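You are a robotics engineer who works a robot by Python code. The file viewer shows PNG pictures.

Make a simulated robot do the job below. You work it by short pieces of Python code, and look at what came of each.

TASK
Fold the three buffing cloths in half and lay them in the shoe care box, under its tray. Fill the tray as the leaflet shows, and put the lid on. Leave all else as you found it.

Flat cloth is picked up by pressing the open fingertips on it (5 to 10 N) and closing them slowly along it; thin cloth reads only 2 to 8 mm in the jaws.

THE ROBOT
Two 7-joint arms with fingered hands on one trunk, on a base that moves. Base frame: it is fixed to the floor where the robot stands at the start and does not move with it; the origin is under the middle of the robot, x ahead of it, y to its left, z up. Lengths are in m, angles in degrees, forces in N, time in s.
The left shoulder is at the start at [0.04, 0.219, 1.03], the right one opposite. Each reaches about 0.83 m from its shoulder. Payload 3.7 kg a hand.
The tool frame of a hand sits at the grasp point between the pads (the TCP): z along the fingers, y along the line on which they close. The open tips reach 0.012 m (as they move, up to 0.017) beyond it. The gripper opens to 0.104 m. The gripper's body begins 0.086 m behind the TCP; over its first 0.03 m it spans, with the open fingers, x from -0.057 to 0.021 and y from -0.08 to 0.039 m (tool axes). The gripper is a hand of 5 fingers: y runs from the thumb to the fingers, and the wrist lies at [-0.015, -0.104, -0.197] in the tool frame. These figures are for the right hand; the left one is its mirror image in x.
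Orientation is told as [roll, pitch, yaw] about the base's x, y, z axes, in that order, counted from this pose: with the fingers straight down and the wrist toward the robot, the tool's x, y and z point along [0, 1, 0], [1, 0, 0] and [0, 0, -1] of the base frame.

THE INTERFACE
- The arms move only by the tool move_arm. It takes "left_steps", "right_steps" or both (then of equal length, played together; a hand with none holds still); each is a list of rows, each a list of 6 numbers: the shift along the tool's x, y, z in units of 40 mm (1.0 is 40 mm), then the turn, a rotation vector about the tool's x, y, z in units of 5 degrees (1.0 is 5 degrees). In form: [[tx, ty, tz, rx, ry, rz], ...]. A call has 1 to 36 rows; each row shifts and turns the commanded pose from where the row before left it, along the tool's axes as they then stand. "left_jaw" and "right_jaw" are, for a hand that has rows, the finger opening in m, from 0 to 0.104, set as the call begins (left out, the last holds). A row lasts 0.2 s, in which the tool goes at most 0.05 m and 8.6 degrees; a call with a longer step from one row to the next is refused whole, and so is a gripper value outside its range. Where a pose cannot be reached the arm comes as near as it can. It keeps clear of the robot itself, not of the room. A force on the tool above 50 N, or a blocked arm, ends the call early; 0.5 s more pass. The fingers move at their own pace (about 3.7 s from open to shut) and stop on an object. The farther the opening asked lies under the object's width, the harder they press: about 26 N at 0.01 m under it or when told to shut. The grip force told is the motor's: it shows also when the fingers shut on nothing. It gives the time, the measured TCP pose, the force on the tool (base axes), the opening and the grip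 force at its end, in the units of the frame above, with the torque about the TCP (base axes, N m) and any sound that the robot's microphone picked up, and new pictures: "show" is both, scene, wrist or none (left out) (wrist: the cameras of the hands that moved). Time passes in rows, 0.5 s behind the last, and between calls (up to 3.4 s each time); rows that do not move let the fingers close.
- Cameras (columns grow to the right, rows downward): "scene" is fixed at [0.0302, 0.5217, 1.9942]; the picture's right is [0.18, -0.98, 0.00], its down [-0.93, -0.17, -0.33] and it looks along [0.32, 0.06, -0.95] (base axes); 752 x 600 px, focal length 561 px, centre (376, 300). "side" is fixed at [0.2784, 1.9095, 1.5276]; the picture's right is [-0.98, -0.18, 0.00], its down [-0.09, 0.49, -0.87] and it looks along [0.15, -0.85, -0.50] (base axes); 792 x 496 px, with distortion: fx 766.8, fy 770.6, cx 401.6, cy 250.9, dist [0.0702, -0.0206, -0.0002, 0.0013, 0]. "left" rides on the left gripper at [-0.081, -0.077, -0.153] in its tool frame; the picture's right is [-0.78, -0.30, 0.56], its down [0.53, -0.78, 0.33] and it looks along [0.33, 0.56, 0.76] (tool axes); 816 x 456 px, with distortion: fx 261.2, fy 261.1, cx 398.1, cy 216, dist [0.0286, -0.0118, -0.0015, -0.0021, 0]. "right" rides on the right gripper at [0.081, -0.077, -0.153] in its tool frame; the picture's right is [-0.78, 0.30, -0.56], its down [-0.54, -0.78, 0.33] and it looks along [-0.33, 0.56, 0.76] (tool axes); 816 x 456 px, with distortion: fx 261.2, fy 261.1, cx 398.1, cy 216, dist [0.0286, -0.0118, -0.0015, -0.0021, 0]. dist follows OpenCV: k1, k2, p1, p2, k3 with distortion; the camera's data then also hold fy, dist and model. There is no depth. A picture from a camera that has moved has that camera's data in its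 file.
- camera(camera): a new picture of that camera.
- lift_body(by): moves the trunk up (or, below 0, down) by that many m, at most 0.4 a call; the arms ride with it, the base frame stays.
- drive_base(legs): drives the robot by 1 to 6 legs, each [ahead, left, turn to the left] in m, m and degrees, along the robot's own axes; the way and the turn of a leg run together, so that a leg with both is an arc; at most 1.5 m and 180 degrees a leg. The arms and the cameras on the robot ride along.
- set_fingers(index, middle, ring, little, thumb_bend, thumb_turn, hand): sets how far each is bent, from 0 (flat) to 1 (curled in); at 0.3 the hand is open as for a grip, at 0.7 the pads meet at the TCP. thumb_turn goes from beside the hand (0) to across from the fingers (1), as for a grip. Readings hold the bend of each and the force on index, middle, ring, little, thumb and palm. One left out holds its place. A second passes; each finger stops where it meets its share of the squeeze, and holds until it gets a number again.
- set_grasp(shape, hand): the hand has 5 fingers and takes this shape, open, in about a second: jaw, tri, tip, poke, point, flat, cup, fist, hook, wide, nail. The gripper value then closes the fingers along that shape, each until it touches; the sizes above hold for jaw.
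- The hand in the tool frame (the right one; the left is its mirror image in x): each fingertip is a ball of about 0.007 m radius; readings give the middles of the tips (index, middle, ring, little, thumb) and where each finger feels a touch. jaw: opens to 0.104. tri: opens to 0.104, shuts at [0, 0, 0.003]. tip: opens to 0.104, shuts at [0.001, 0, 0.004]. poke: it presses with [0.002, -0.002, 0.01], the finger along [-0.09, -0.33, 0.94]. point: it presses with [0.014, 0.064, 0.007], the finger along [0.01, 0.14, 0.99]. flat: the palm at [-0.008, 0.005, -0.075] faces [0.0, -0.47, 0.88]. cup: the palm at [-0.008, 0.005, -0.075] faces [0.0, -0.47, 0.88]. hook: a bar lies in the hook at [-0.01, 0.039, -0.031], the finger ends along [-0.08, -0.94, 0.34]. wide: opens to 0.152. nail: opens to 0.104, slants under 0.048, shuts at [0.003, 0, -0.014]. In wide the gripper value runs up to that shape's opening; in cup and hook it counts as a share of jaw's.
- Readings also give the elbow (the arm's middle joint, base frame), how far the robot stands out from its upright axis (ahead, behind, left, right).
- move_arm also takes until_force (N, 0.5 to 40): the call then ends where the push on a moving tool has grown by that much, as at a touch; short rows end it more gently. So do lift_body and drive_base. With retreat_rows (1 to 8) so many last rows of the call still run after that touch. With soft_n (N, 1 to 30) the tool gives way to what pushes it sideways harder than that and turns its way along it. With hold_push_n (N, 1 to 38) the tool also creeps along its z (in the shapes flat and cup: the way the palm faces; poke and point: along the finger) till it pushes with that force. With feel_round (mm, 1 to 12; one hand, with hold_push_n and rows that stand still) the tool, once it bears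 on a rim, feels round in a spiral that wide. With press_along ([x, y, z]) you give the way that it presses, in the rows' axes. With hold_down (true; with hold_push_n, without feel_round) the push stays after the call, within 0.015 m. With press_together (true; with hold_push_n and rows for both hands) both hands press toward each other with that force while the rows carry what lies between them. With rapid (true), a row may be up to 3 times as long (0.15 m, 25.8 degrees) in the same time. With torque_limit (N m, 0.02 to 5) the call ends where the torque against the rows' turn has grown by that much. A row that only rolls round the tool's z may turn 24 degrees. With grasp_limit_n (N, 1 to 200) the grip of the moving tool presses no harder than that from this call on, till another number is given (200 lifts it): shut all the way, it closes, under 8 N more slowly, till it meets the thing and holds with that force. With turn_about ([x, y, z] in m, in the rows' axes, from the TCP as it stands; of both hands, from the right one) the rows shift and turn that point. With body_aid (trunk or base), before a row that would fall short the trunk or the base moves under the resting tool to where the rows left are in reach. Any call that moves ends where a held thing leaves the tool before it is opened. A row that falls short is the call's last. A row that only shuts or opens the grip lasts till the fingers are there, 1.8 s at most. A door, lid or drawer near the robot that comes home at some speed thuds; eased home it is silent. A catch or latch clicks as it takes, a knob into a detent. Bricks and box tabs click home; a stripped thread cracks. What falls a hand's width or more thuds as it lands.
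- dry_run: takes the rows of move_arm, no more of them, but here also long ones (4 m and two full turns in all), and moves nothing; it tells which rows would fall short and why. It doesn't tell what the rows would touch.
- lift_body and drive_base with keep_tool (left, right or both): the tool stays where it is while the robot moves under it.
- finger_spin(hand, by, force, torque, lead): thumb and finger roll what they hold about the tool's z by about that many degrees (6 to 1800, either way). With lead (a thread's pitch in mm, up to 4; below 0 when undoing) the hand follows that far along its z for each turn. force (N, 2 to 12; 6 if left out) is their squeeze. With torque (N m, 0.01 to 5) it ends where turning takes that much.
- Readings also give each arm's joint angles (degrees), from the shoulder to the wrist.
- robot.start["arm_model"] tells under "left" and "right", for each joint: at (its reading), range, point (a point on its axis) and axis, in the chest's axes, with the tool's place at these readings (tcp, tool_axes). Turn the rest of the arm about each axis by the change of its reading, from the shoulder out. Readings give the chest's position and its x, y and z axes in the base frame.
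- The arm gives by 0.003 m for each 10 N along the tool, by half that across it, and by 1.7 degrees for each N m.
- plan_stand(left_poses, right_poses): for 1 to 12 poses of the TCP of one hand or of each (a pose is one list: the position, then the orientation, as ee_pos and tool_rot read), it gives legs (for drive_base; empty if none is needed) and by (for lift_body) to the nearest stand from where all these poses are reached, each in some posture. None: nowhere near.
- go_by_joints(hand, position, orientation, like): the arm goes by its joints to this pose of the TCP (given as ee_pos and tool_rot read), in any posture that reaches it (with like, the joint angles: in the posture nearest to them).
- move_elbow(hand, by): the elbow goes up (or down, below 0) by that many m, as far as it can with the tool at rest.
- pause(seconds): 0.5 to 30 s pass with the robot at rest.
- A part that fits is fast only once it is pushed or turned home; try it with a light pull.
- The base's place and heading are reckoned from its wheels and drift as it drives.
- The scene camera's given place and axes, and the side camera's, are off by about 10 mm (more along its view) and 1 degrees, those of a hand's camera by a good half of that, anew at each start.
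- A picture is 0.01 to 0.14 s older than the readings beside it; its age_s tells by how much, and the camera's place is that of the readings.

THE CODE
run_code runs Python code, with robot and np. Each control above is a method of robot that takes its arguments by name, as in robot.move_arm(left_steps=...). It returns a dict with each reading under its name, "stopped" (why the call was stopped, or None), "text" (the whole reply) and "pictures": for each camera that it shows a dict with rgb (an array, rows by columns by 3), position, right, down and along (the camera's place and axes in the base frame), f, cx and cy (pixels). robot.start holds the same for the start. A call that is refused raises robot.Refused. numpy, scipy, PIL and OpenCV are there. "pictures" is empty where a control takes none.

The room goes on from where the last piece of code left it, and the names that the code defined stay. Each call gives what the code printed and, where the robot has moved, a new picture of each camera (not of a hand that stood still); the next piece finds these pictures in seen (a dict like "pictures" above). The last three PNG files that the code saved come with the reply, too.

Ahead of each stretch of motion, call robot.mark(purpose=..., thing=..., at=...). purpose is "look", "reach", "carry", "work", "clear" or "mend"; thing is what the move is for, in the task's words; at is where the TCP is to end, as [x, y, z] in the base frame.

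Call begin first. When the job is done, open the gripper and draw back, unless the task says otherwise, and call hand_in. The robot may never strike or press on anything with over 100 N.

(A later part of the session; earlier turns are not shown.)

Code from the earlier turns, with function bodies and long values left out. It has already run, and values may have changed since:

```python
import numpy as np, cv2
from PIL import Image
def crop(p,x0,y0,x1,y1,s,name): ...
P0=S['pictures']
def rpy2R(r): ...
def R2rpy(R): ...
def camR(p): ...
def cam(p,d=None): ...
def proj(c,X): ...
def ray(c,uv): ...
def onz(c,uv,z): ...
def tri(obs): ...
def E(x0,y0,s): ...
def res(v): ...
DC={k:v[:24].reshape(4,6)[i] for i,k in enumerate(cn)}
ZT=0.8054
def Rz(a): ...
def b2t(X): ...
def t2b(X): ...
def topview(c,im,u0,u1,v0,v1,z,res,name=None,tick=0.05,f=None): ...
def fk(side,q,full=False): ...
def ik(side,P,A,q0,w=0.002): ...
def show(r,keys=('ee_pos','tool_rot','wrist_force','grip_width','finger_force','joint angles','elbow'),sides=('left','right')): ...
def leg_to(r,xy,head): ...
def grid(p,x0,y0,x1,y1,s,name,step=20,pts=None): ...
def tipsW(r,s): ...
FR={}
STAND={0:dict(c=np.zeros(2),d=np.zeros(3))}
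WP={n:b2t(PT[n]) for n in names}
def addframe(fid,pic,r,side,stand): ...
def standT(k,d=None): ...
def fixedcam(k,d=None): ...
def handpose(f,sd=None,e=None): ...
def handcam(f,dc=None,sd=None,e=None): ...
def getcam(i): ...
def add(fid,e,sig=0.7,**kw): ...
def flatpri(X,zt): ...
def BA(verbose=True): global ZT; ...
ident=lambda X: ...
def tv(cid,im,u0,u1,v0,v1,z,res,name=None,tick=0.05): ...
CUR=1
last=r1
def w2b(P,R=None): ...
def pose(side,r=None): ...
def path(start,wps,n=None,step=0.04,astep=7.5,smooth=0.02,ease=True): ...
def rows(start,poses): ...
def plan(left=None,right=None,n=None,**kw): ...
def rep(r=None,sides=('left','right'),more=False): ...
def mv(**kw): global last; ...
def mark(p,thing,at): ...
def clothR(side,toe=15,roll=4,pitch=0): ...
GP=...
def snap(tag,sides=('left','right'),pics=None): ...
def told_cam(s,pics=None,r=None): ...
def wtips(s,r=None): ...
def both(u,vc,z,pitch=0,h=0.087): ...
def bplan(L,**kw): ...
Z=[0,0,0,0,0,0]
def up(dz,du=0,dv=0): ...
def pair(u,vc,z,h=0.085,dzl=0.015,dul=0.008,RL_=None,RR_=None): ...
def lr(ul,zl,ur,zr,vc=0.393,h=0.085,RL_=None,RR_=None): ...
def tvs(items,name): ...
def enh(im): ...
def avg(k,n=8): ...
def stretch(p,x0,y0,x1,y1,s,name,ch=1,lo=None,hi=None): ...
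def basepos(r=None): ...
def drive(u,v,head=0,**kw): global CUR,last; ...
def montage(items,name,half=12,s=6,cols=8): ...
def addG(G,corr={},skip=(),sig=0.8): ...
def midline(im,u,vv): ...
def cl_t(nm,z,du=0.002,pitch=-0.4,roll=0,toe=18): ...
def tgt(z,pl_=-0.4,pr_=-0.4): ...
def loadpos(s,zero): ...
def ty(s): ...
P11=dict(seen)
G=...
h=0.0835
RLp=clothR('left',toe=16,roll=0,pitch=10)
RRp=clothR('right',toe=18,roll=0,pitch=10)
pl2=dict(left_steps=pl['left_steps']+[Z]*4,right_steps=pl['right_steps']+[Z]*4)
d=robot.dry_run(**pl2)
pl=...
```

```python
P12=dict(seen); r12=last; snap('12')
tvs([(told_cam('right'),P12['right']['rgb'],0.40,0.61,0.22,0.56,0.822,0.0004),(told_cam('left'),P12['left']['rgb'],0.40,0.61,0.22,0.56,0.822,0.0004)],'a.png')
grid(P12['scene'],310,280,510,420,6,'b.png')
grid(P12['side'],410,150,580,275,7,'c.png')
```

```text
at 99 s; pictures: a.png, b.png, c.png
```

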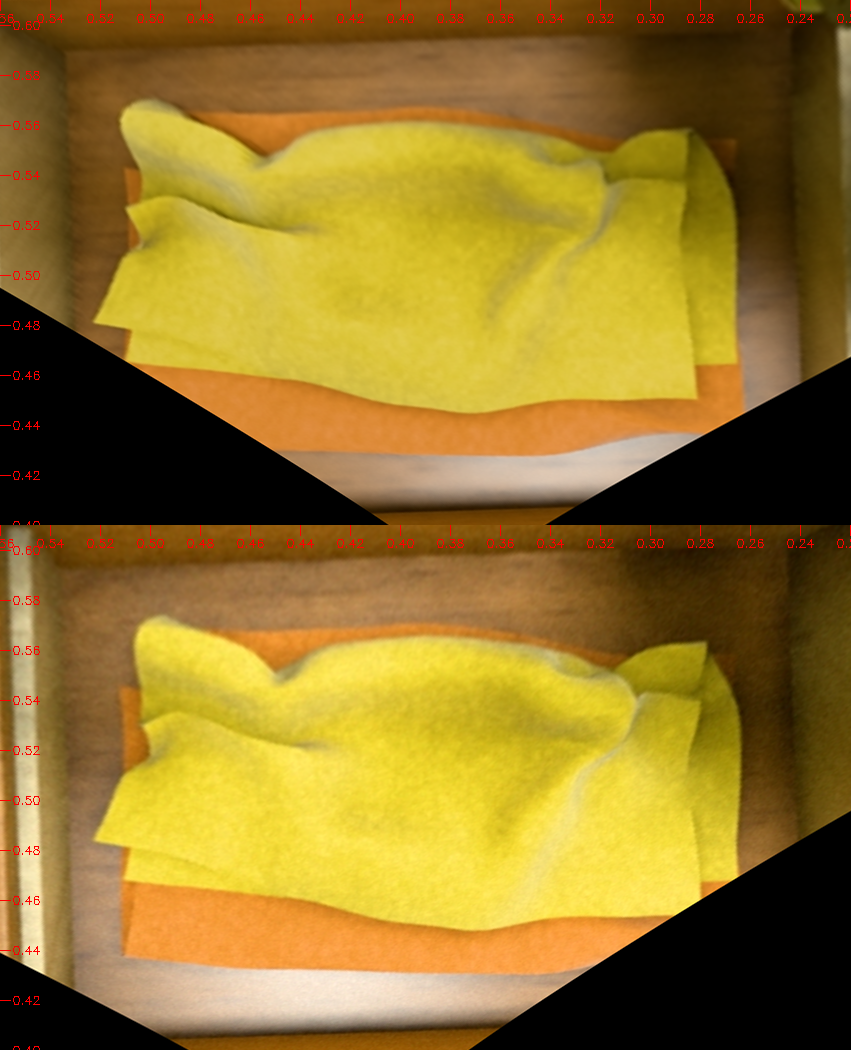

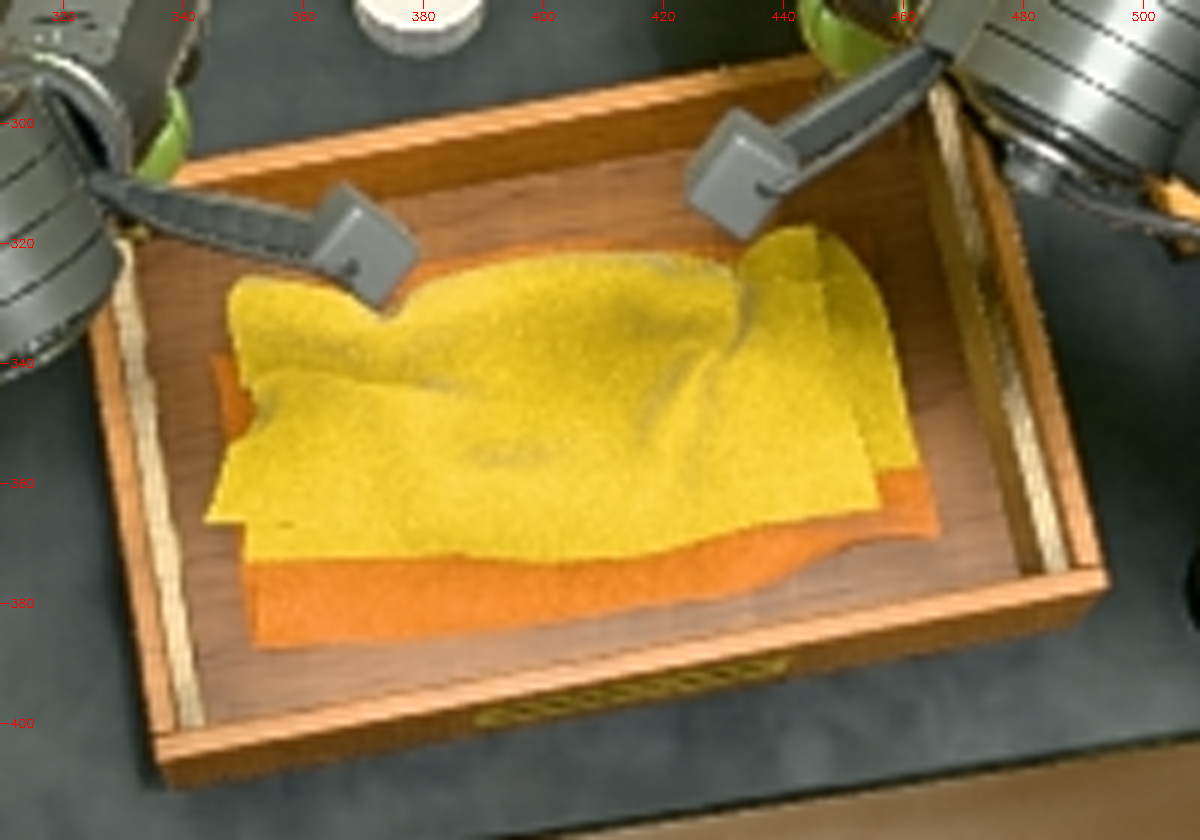

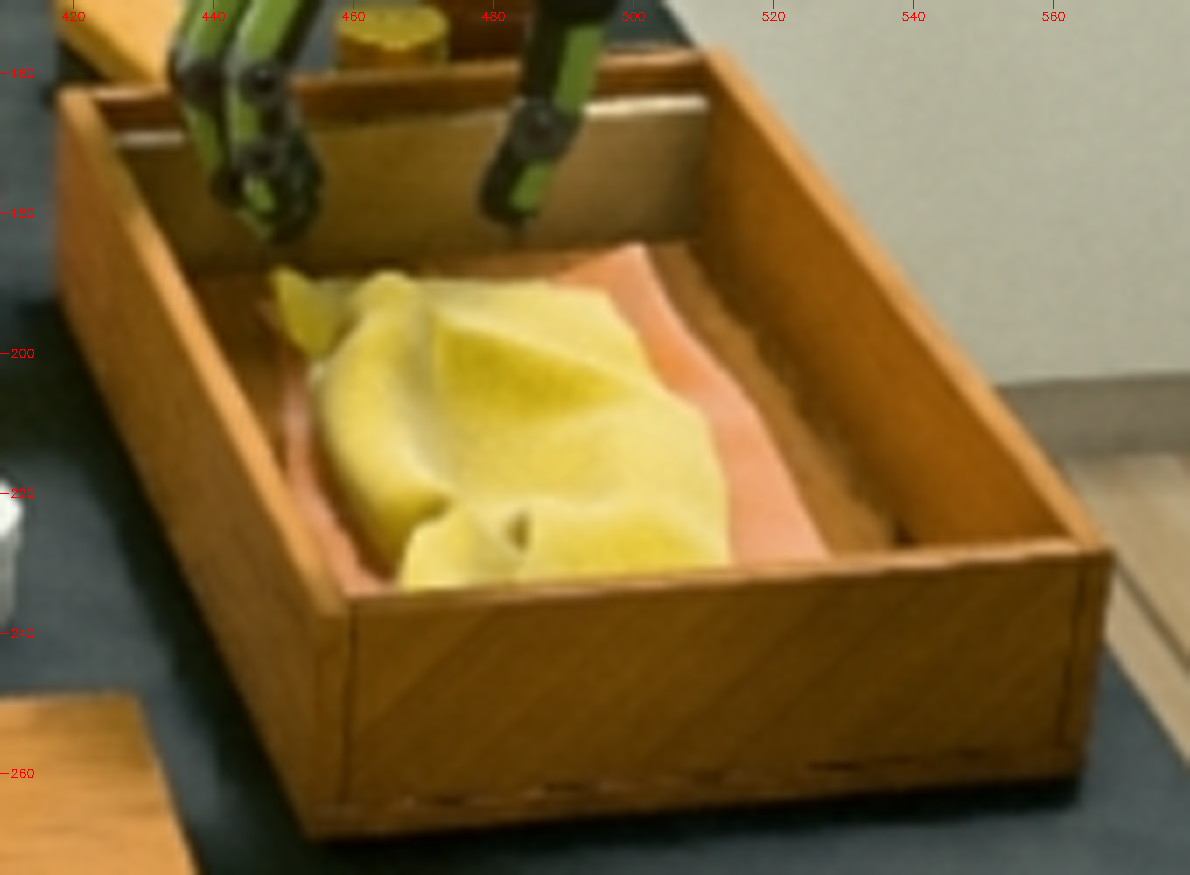

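```python
WP0={k:v.copy() for k,v in WP.items()}
e=E(310,280,6); add('scene',e,0.6,bx_nl=(156,738),bx_nr=(1110,584))
e=E(410,150,7); add('side',e,0.7,bx_fr=(58,88),bx_nr=(716,47),bx_nl=(1114,549),bx_fl=(322,605))
G={'R12':dict(bx_fl=(146,62),d1=(327,64),lf_bl=(304,122),lf_tr=(676,208),white=(313,170),lid_nr=(193,56)),'L12':dict(bx_fr=(665,25),bx_fl=(416,291),lf_bl=(421,193),lf_tl=(226,36),red=(621,38),white=(471,172),d1=(368,180))}
montage([(FR[f]['pic']['rgb'],f+' '+n,uv) for f in G for n,uv in G[f].items()],'a.png',cols=7)
G12=G
mark('reach','pink buffing cloth',[0.795,0.878,0.82])
drive(0.125,0.90); rep()
```

```text
leg [0.07  0.341 0.   ] base (array([0.1296, 0.8947]), np.float64(-0.23921465865018732))
t 102.0 stopped: None {}
  left [0.6493 0.8584 0.9745] [ -0.    0.1 -16.1] F [-0.2 -0.  -0.2] w 0.0367 ff [0.0, 0.0, 0.0, 0.0, 0.0, 0.0] q [ 70  14 -72  96  40 -84  58]
  right [0.6504 0.6388 0.9762] [-0.2  0.3 18.1] F [ 0.2 -0.1  0.3] w 0.0361 ff [0.1, 0.0, 0.0, 0.0, 0.0, 0.0] q [ 100   61 -110  106 -110   47 -143]
at 102 s; pictures: scene, right, left, side, a.png
```

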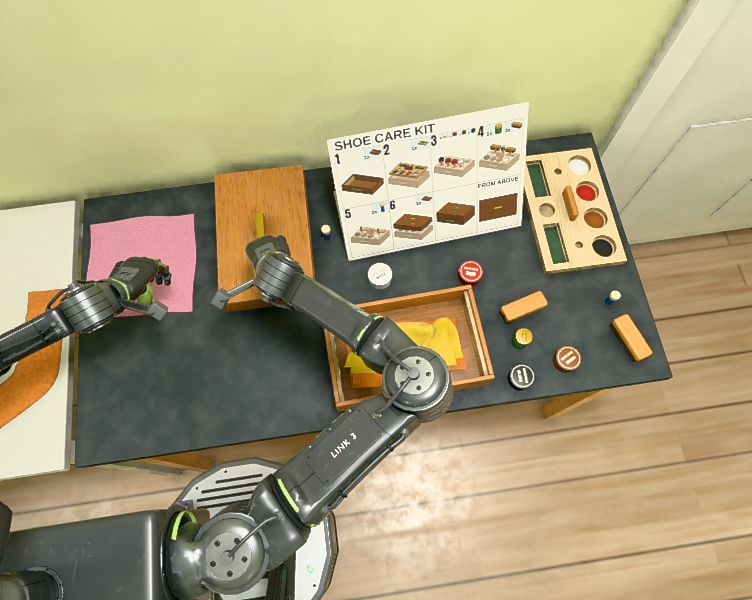

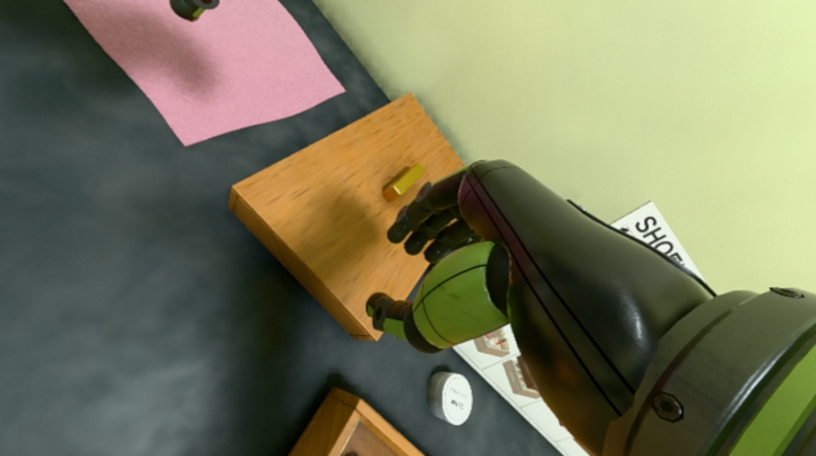

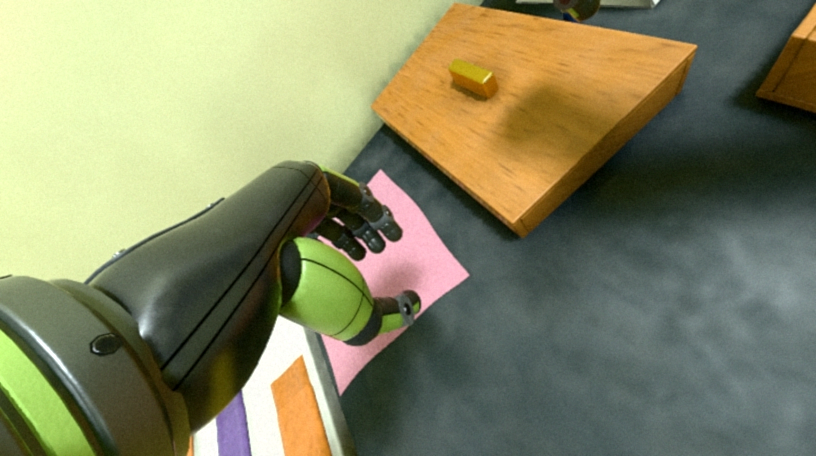

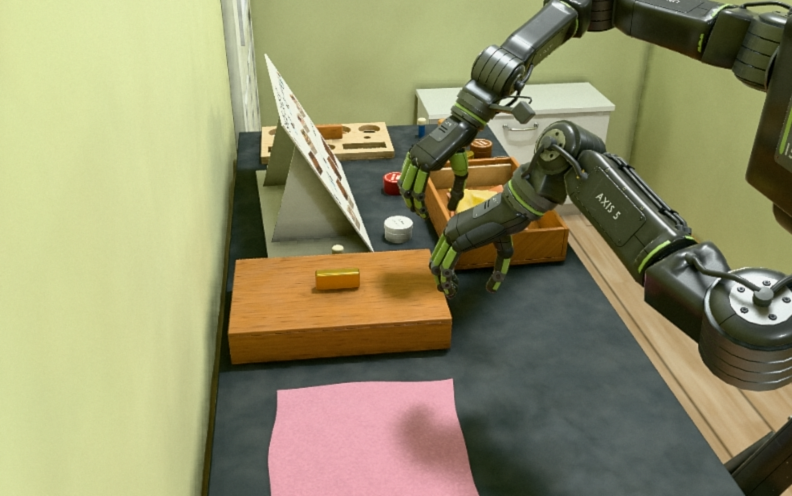

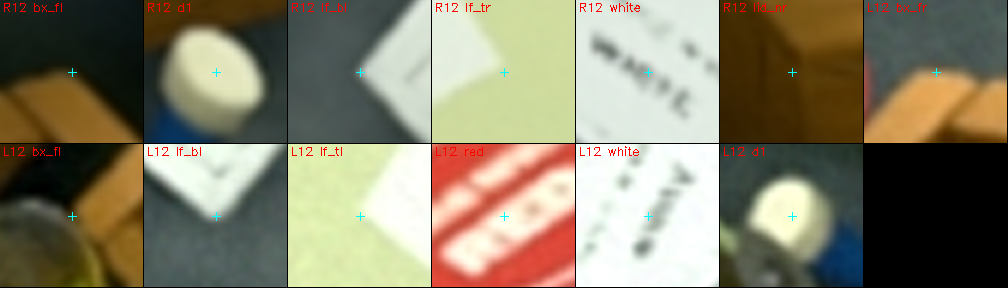

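```python
addG(G12,{'R12 bx_fl':(-.7,-.7),'R12 d1':(.3,-.3),'R12 lf_bl':(-.3,0),'R12 lf_tr':(0,-1),'R12 lid_nr':(1.3,-3.3),'L12 bx_fr':(-1.3,-.5),'L12 bx_fl':(-.5,-.7),'L12 lf_bl':(0,1),'L12 red':(-.5,-.5),'L12 d1':(-1.3,0),'R12 white':(.5,-.5)})
snap('13')
G={'R13':dict(pink_nr=(185,146),pink_fr=(346,92),lid_nl=(232,186),lid_fl=(412,93),lidh=(410,177),lf_tl=(651,201),white=(457,398)),'L13':dict(lid_nl=(516,221),lid_nr=(697,45),lid_fl=(371,107),lid_fr=(454,3),lidh=(471,71),pink_nr=(469,275),pink_fr=(381,169))}
addG(G,sig=1.0); BA(False); print(ZT,DC,STAND[CUR],FR['R13']['e'],FR['L13']['e'])
for k in('bx_fl','bx_fr','bx_nr','bx_nl','pink_fl','pink_fr','pink_nr','pink_nl'): print(k,WP[k])
GP['pink']=midline(P0['scene']['rgb'],0.79,0.97); print(GP['pink'])
def tgt(z):
    return {s:(np.r_[GP['pink'][s],z],Rz(-2)@clothR(s,toe=17,roll=0,pitch=-0.7)) for s in('left','right')}
pl=bplan([tgt(0.93),tgt(ZT+0.026)]); d=robot.dry_run(**pl); print(d['text'])
```

```text
0.8013544460717581 {'scene': array([-0.003 , -0.0023, -0.0147,  0.0168, -0.0098, -0.0038]), 'side': array([ 0.003 ,  0.0017,  0.0163, -0.0014,  0.0029, -0.0122]), 'left': array([0.0022, 0.0013, 0.0038, 0.0006, 0.0073, 0.0043]), 'right': array([ 0.0027, -0.0011,  0.0095, -0.0028,  0.006 ,  0.0019])} {'c': array([0.1361, 0.8995]), 'd': array([-0.0049, -0.0021,  0.0128])} [ 0.0008 -0.0005  0.0002 -0.0039  0.0008  0.0033] [-0.0008  0.0005  0.0004 -0.0019 -0.0006 -0.0041]
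bx_fl [0.6014 0.5549 0.8735]
bx_fr [0.6114 0.2254 0.872 ]
bx_nr [0.404  0.219  0.8711]
bx_nl [0.3969 0.5496 0.8728]
pink_fl [0.9273 1.0881 0.8035]
pink_fr [0.9183 0.8388 0.8034]
pink_nr [0.6664 0.8506 0.8042]
pink_nl [0.6746 1.0991 0.8034]
{'left': (np.float64(0.8029999999999999), np.float64(1.052)), 'right': (np.float64(0.7945), np.float64(0.8780000000000001))}
every row is in reach
left fingertips at the last pose, as now bent (base frame): [[0.45, 1.245, 0.824], [0.451, 1.262, 0.824], [0.452, 1.279, 0.828], [0.453, 1.294, 0.84], [0.398, 1.252, 0.824]]
right fingertips at the last pose, as now bent (base frame): [[0.49, 1.103, 0.824], [0.499, 1.089, 0.824], [0.509, 1.075, 0.828], [0.518, 1.063, 0.84], [0.45, 1.07, 0.824]]
at 102 s; pictures: scene, side
```

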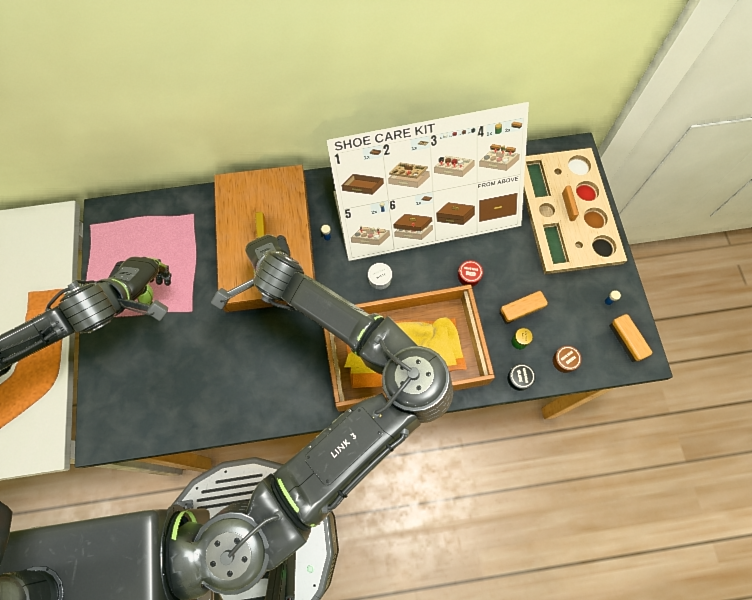

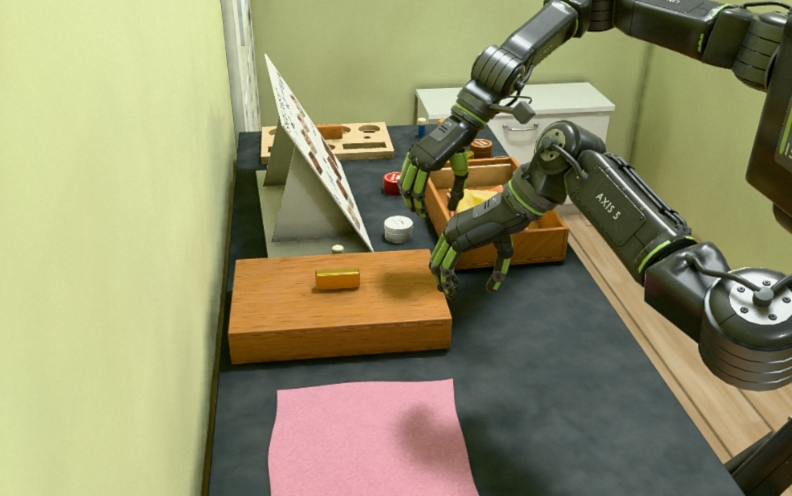

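```python
def tgt(z):
    return {s:(np.r_[GP['pink'][s][0]+0.004,GP['pink'][s][1],z],Rz(-2)@clothR(s,toe=17,roll=0,pitch=-0.7)) for s in('left','right')}
mv(**bplan([tgt(0.93),tgt(ZT+0.024)]),left_jaw=0.064,right_jaw=0.064); rep(); z0=last
mark('work','pink buffing cloth',tgt(ZT+0.012)['right'][0])
pl=bplan([tgt(ZT+0.018)],n=1)
mv(left_steps=pl['left_steps']+[Z]*6,right_steps=pl['right_steps']+[Z]*6,hold_push_n=7); rep(more=True)
def loadpos(s,zero):
    Rb=rpy2R(last[s+'_tool_rot']); F=Rb.T@(np.array(last[s+'_wrist_force'])-zero[s+'_wrist_force']); T=Rb.T@(np.array(last[s+'_wrist_torque'])-zero[s+'_wrist_torque'])
    return F.round(1),np.array([-T[1]/F[2],T[0]/F[2]]).round(3)
for s in('left','right'): print(s,loadpos(s,z0))
```

```text
t 105.6 stopped: None {}
  left [0.8069 1.0518 0.8257] [  0.2  -0.8 -19. ] F [ 0.2 -0.2  0.2] w 0.063 ff [0.0, 0.0, 0.1, 0.1, 0.1, 0.0] q [ 62  21 -67  51  55 -45  11]
  right [0.7985 0.8783 0.8254] [-0.1 -0.4 15.2] F [-0.6  0.4  0.2] w 0.0631 ff [0.1, 0.0, 0.0, 0.0, 0.0, 0.0] q [  77    4 -107   44 -112   36 -138]
t 107.5 stopped: None {}
  left [0.8071 1.0514 0.8169] [  0.2  -0.7 -18.9] F [0.  1.  6.7] w 0.0664 ff [0.0, 0.0, 0.0, 0.1, 0.1, 0.1] q [ 61  19 -67  48  56 -44   9]
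     tips [[-0.0063, 0.0385, 0.0044], [0.0113, 0.0389, 0.0036], [0.0288, 0.0387, 0.0], [0.0426, 0.0402, -0.0127], [0.0007, -0.0399, 0.0037]] T [0.07, 0.15, 0.04] grip 1.1
  right [0.7986 0.8786 0.8137] [-0.3 -0.6 14.6] F [-0.2  0.3  8.1] w 0.0651 ff [0.0, 0.0, 0.0, 0.0, 0.1, 0.0] q [  75    3 -108   40 -112   35 -138]
     tips [[0.006, 0.0394, 0.0037], [-0.0108, 0.0393, 0.0037], [-0.0285, 0.0405, -0.0007], [-0.0418, 0.0406, -0.0117], [0.0001, -0.0396, 0.0033]] T [-0.23, 0.25, -0.03] grip 0.1
left (array([ 1.1, -0.4, -6.5]), array([ 0.008, -0.015]))
right (array([-0.3,  0.4, -7.9]), array([ 0.002, -0.05 ]))
at 108 s; pictures: scene, right, left, side
```

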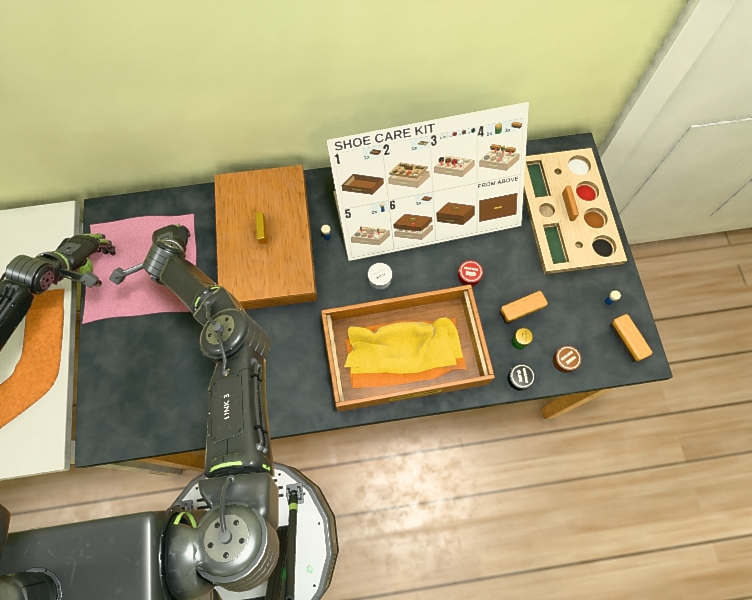

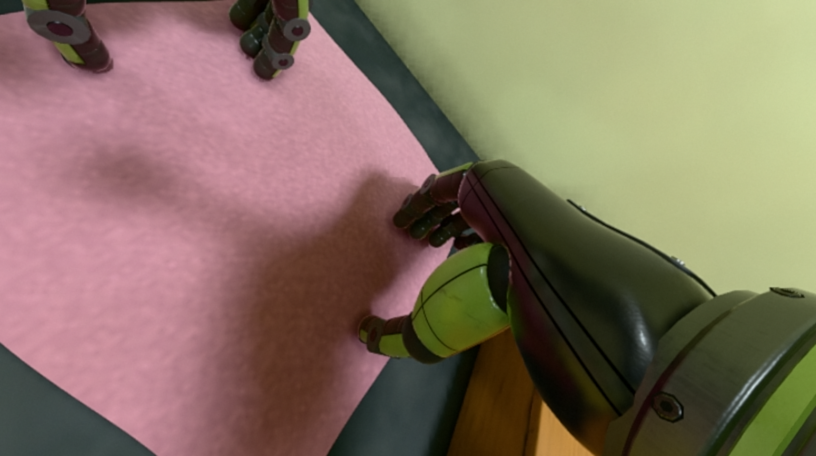

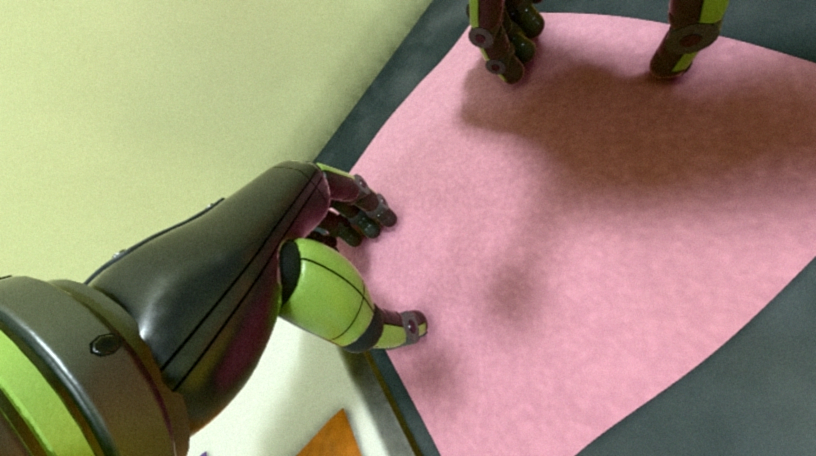

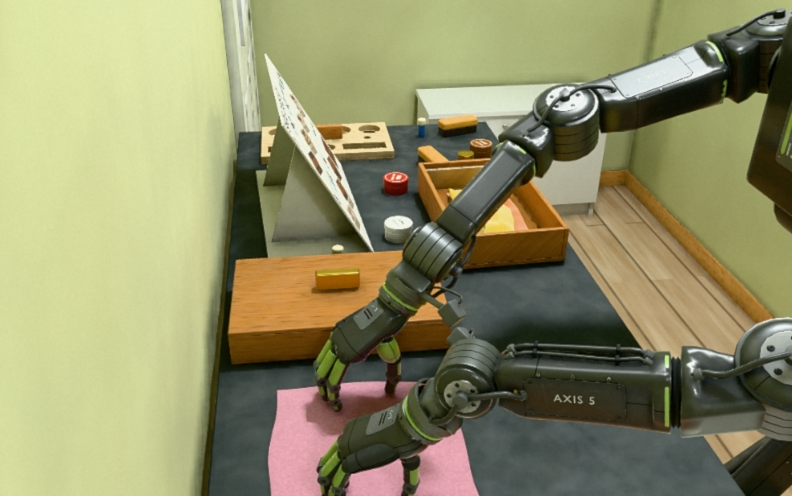

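```python
mv(left_steps=[[0,0,0,0.35/5,0,0]]+[Z]*2,right_steps=[[0,0,0,1.15/5,0,0]]+[Z]*2,hold_push_n=7); rep()
for s in('left','right'): print(s,loadpos(s,z0))
ok=all(abs(loadpos(s,z0)[1][1])<0.022 for s in('left','right'))
if ok:
    mv(left_steps=[Z],right_steps=[Z],left_jaw=0.035,right_jaw=0.035,hold_push_n=7)
    print(last['time_s'],last['stopped'],[(ty(s),last[s+'_wrist_force'][2],last[s+'_finger_force'],last[s+'_ee_pos'][2]) for s in('left','right')])
```

```text
t 108.6 stopped: None {}
  left [0.8077 1.0506 0.8166] [  0.   -0.4 -18.9] F [ 0.4 -0.3  6.3] w 0.0536 ff [0.1, 0.0, 0.0, 0.0, 0.0, 0.1] q [ 61  19 -67  47  56 -44   8]
  right [0.7985 0.8785 0.8136] [-0.1  0.  14.8] F [-0.3  0.3  6.4] w 0.0618 ff [0.1, 0.0, 0.0, 0.0, 0.0, 0.1] q [  75    2 -107   39 -111   35 -140]
left (array([ 0. ,  0.3, -6.1]), array([-0.005,  0.   ]))
right (array([-0.2,  0.3, -6.2]), array([ 0.012, -0.019]))
109.7 stopped in row 1 (left hand): the held thing left the tool; the commanded pose is now the measured one [(array([ 0.024,  0.022,  0.025,  0.027, -0.024]), 5.1, 0.1, 0.8166), (array([ 0.013,  0.014,  0.014,  0.016, -0.001]), 0.5, 19.4, 0.8131)]
at 110 s; pictures: scene, right, left, side
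```

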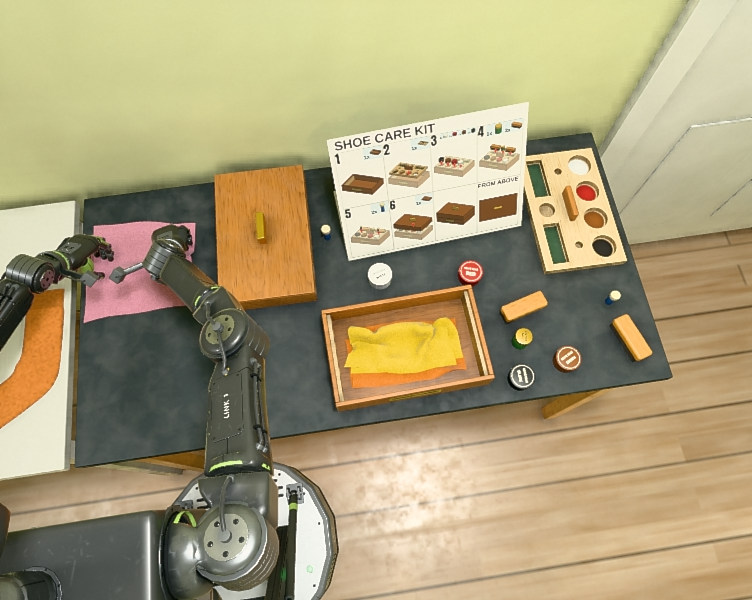

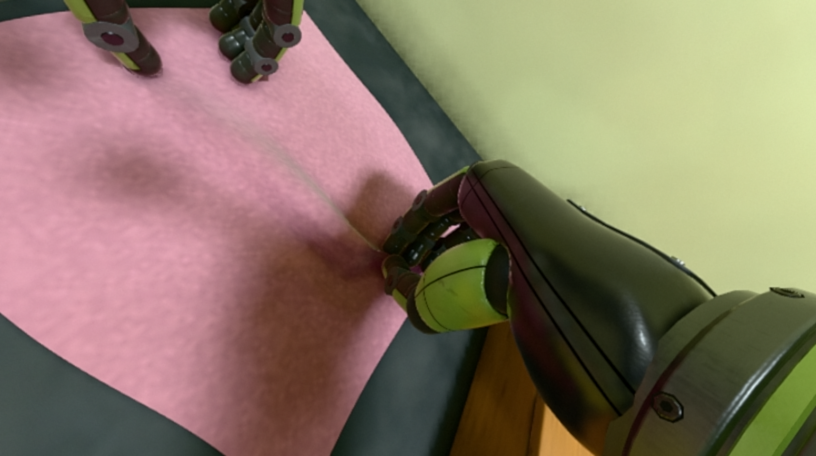

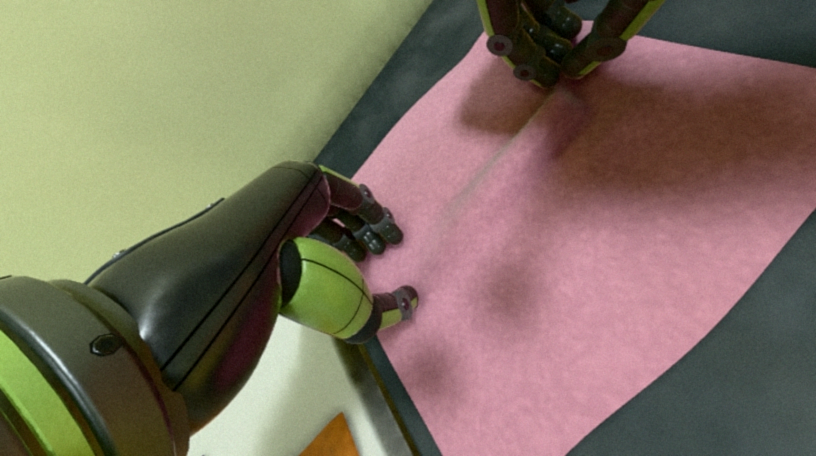

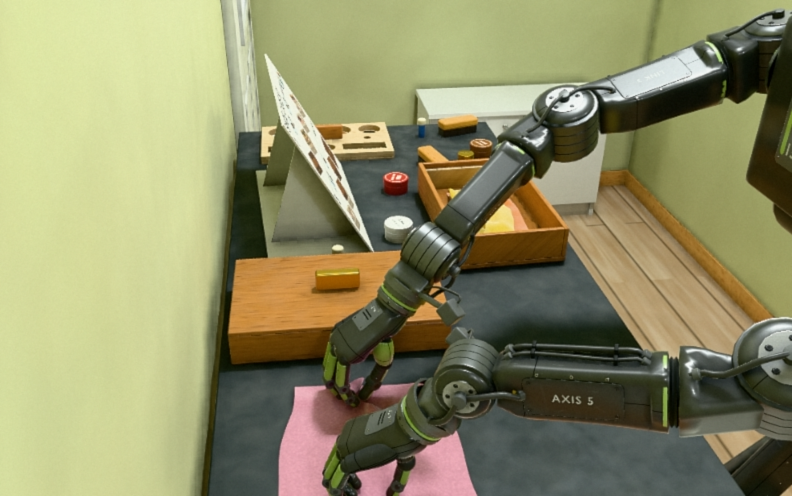

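```python
mv(left_steps=[Z]*3,right_steps=[Z]*3,left_jaw=0,right_jaw=0,hold_push_n=7); rep(more=True)
if last['stopped'] or last['left_finger_force']<15:
    mv(left_steps=[Z]*3,right_steps=[Z]*3,left_jaw=0,right_jaw=0,hold_push_n=6); rep(more=True)
Pa={k:robot.camera(camera=k)['pictures'][k] for k in('left','right')}
Image.fromarray(np.hstack([Pa['right']['rgb'][:330,100:500],Pa['left']['rgb'][:330,300:700]])).resize((1600,660),Image.BICUBIC).save('a.png')
mv(**bplan([up(0.03)],step=0.01)); rep(more=True)
```

```text
t 112.5 stopped: None {}
  left [0.8093 1.048  0.8151] [ -0.3  -0.8 -19. ] F [-0.8 -1.8  7.1] w 0.0034 ff [0.1, 0.0, 0.1, 0.0, 0.1, 0.0] q [ 61  18 -66  46  56 -43   8]
     tips [[-0.007, 0.0066, 0.0023], [0.0113, 0.0136, 0.0017], [0.0283, 0.0074, 0.0002], [0.0433, 0.011, -0.012], [0.0015, 0.0113, -0.0025]] T [0.04, 0.0, 0.06] grip 25.2
  right [0.8006 0.8805 0.814 ] [ 0.3 -0.5 14.9] F [0.3 1.5 5.3] w 0.0046 ff [2.4, 0.0, 0.1, 0.0, 0.0, 0.1] q [  75    2 -107   39 -110   34 -141]
     tips [[0.0012, 0.0126, 0.0037], [-0.0108, 0.004, 0.0018], [-0.0268, 0.0021, -0.0002], [-0.043, 0.0054, -0.0119], [0.0032, 0.0014, -0.0024]] T [0.05, -0.06, 0.01] grip 25.7
t 113.6 stopped: stopped in row 4 (left hand): the held thing left the tool; the commanded pose is now the measured one {}
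  left [0.808  1.0503 0.8331] [ -0.1  -0.5 -19. ] F [0.2 0.3 0.2] w 0.0 ff [0.0, 0.0, 0.0, 0.0, 0.0, 0.0] q [ 62  20 -66  51  55 -46  10]
     tips [[-0.0068, 0.0069, 0.0039], [0.012, 0.0117, 0.003], [0.0273, 0.0052, -0.0007], [0.0433, 0.006, -0.0121], [0.0017, 0.0095, -0.0005]] T [-0.05, 0.04, -0.02] grip 0.0
  right [0.7996 0.8801 0.8322] [ 0.2 -0.2 14.9] F [-0.1  0.4  0.3] w 0.0028 ff [0.0, 0.0, 0.1, 0.1, 0.0, 0.1] q [  78    4 -107   44 -112   37 -138]
     tips [[0.0028, 0.0117, 0.0055], [-0.0103, 0.0018, 0.0014], [-0.0268, 0.0021, -0.0002], [-0.043, 0.0054, -0.0119], [0.0036, 0.0021, -0.0026]] T [-0.06, -0.01, -0.03] grip 25.7
at 114 s; pictures: scene, right, left, side, a.png
```

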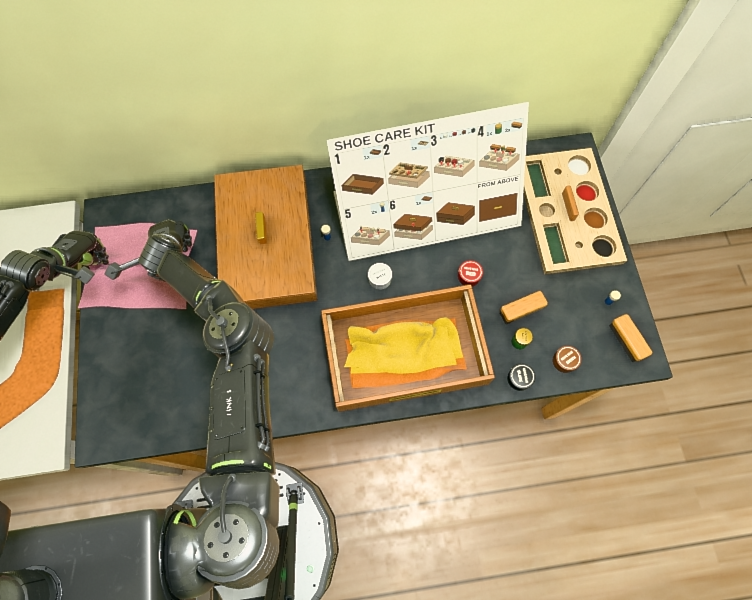

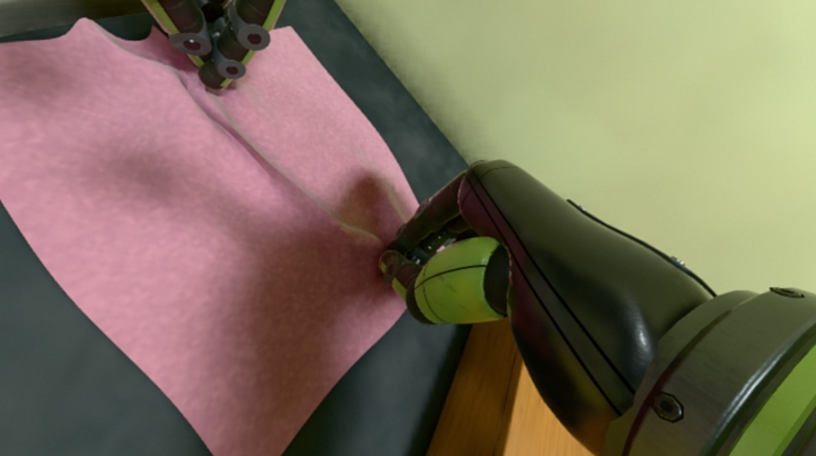

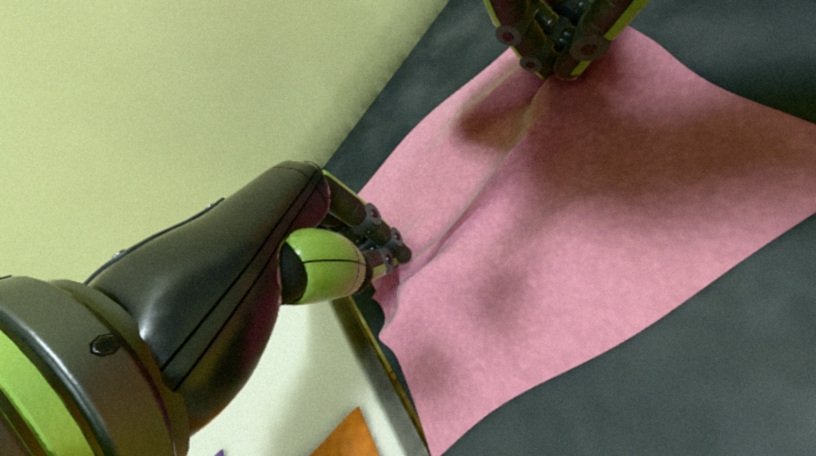

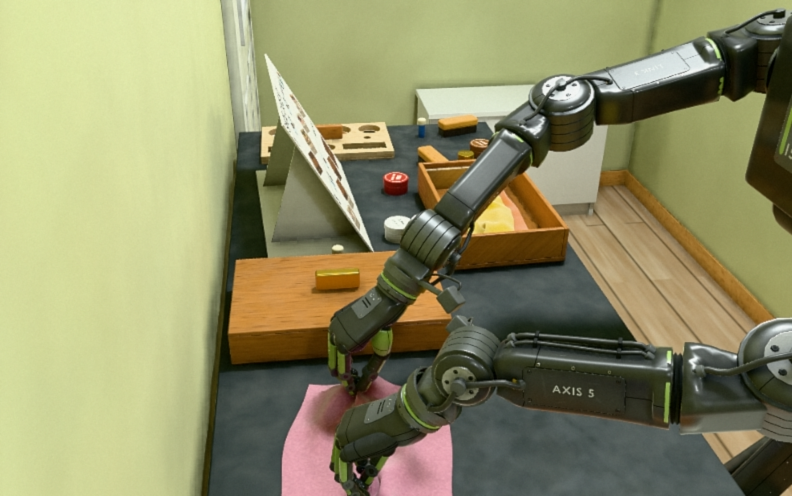

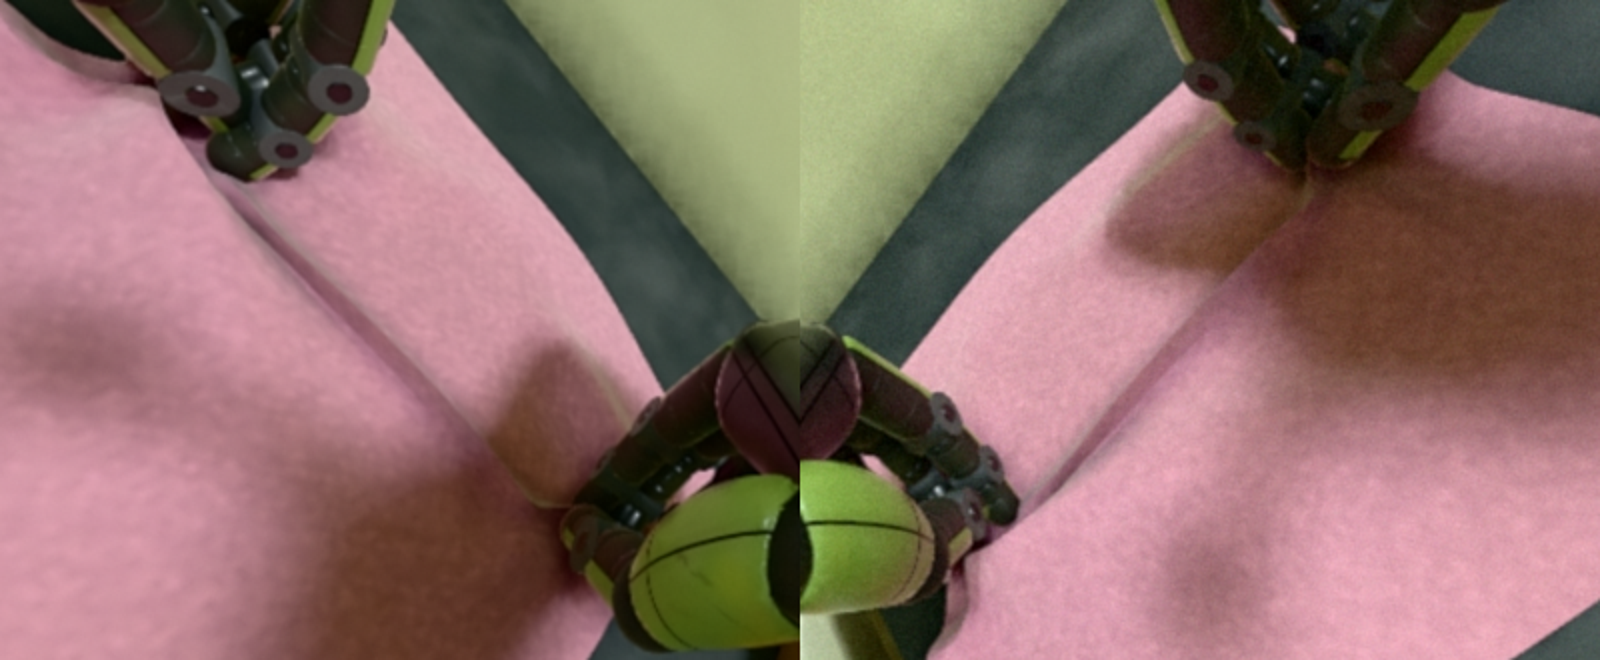

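```python
mark('mend','pink buffing cloth',tgt(ZT+0.012)['right'][0])
pl=bplan([up(0.008)],n=1)
mv(left_steps=pl['left_steps']+[Z]*9,right_steps=pl['right_steps']+[Z]*9,left_jaw=0.075,right_jaw=0.075); rep()
Pq={k:robot.camera(camera=k)['pictures'][k] for k in('left','right','scene')}
tvs([(told_cam('right',Pq),Pq['right']['rgb'],0.66,0.94,0.82,1.12,ZT+0.002,0.0006,0.04),(told_cam('left',Pq),Pq['left']['rgb'],0.66,0.94,0.82,1.12,ZT+0.002,0.0006,0.04),('scene',Pq['scene']['rgb'],0.66,0.94,0.82,1.12,ZT+0.002,0.0006,0.04)],'a.png')
```

```text
t 115.0 stopped: stopped in row 1 (right hand): the force on the tool passed its limit at 70 N (the readings are from after the stop); the commanded pose is now the measured one {}
  left [0.8081 1.0501 0.8327] [ -0.1  -0.4 -19. ] F [0.6 0.3 0. ] w 0.0285 ff [0.0, 0.0, 0.0, 0.0, 0.0, 0.0] q [ 62  20 -66  50  56 -46  10]
  right [0.7994 0.8802 0.8321] [ 0.3 -0.2 14.9] F [-0.2  0.2  0.5] w 0.0 ff [0.1, 0.1, 0.0, 0.0, 0.0, 0.1] q [  78    4 -107   44 -112   37 -138]
at 116 s; hardest force stop 70 N; pictures: scene, left, side, a.png
```

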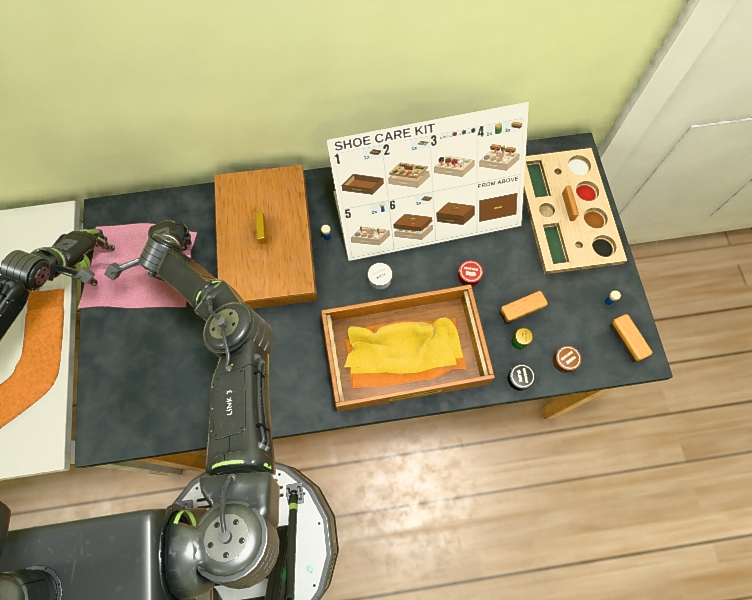

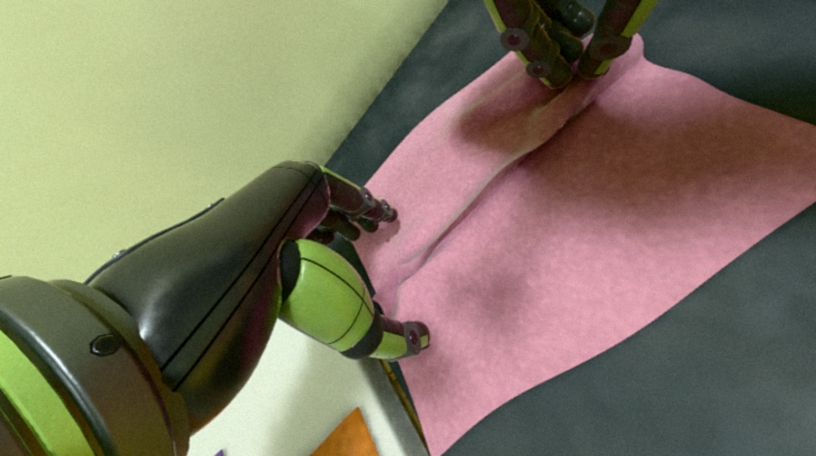

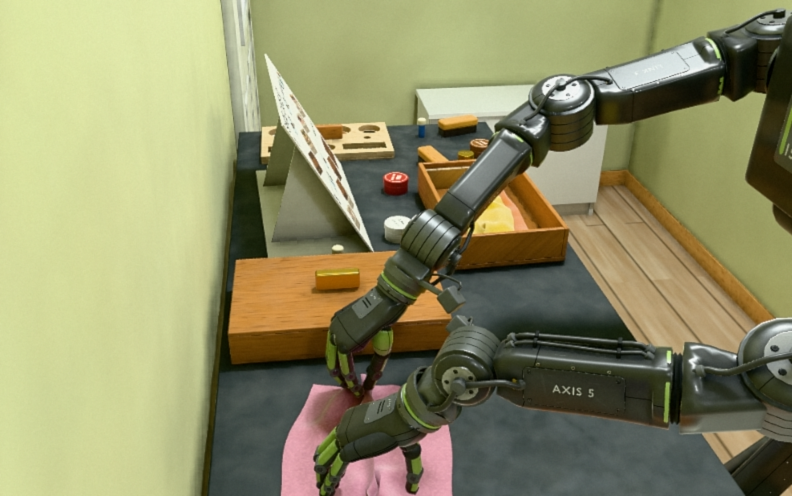

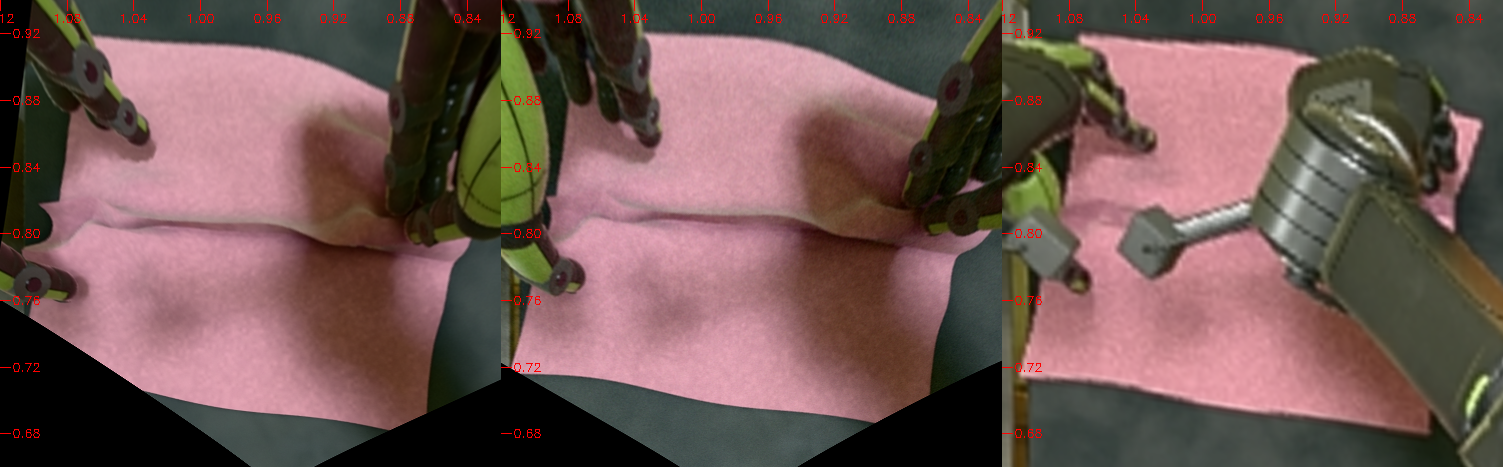

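```python
last=robot.pause(seconds=0.5); rep(more=True)
Pq={k:avg(k,3) for k in('left','right','side')}
for k in Pq: Pq[k]['rgb']=enh(enh(Pq[k]['rgb']))
grid(Pq['left'],480,0,680,150,6,'a.png'); grid(Pq['right'],320,170,500,340,6,'b.png'); grid(Pq['side'],300,330,430,430,8,'c.png')
```

```text
t 116.2 stopped: None {}
  left [0.8081 1.05   0.8328] [ -0.1  -0.5 -19. ] F [0.6 0.4 0. ] w 0.0735 ff [0.1, 0.0, 0.0, 0.0, 0.1, 0.0] q [ 62  20 -66  50  56 -46  10]
     tips [[-0.0054, 0.0455, 0.0035], [0.0107, 0.0437, 0.0042], [0.0284, 0.045, 0.0006], [0.0425, 0.047, -0.0139], [0.0007, -0.0448, 0.0032]] T [-0.08, 0.06, -0.04] grip 0.1
  right [0.7993 0.88   0.8322] [ 0.2 -0.2 14.9] F [0.  0.  0.4] w 0.001 ff [0.0, 0.0, 0.1, 0.0, 0.1, 0.1] q [  78    4 -107   44 -112   37 -138]
     tips [[0.0063, 0.0083, 0.0041], [-0.011, 0.0084, 0.0041], [-0.0264, 0.008, -0.0002], [-0.0423, 0.0089, -0.011], [0.0002, -0.0087, 0.0035]] T [-0.01, 0.01, 0.0] grip 0.0
at 116 s; pictures: scene, left, side, a.png, b.png, c.png
```

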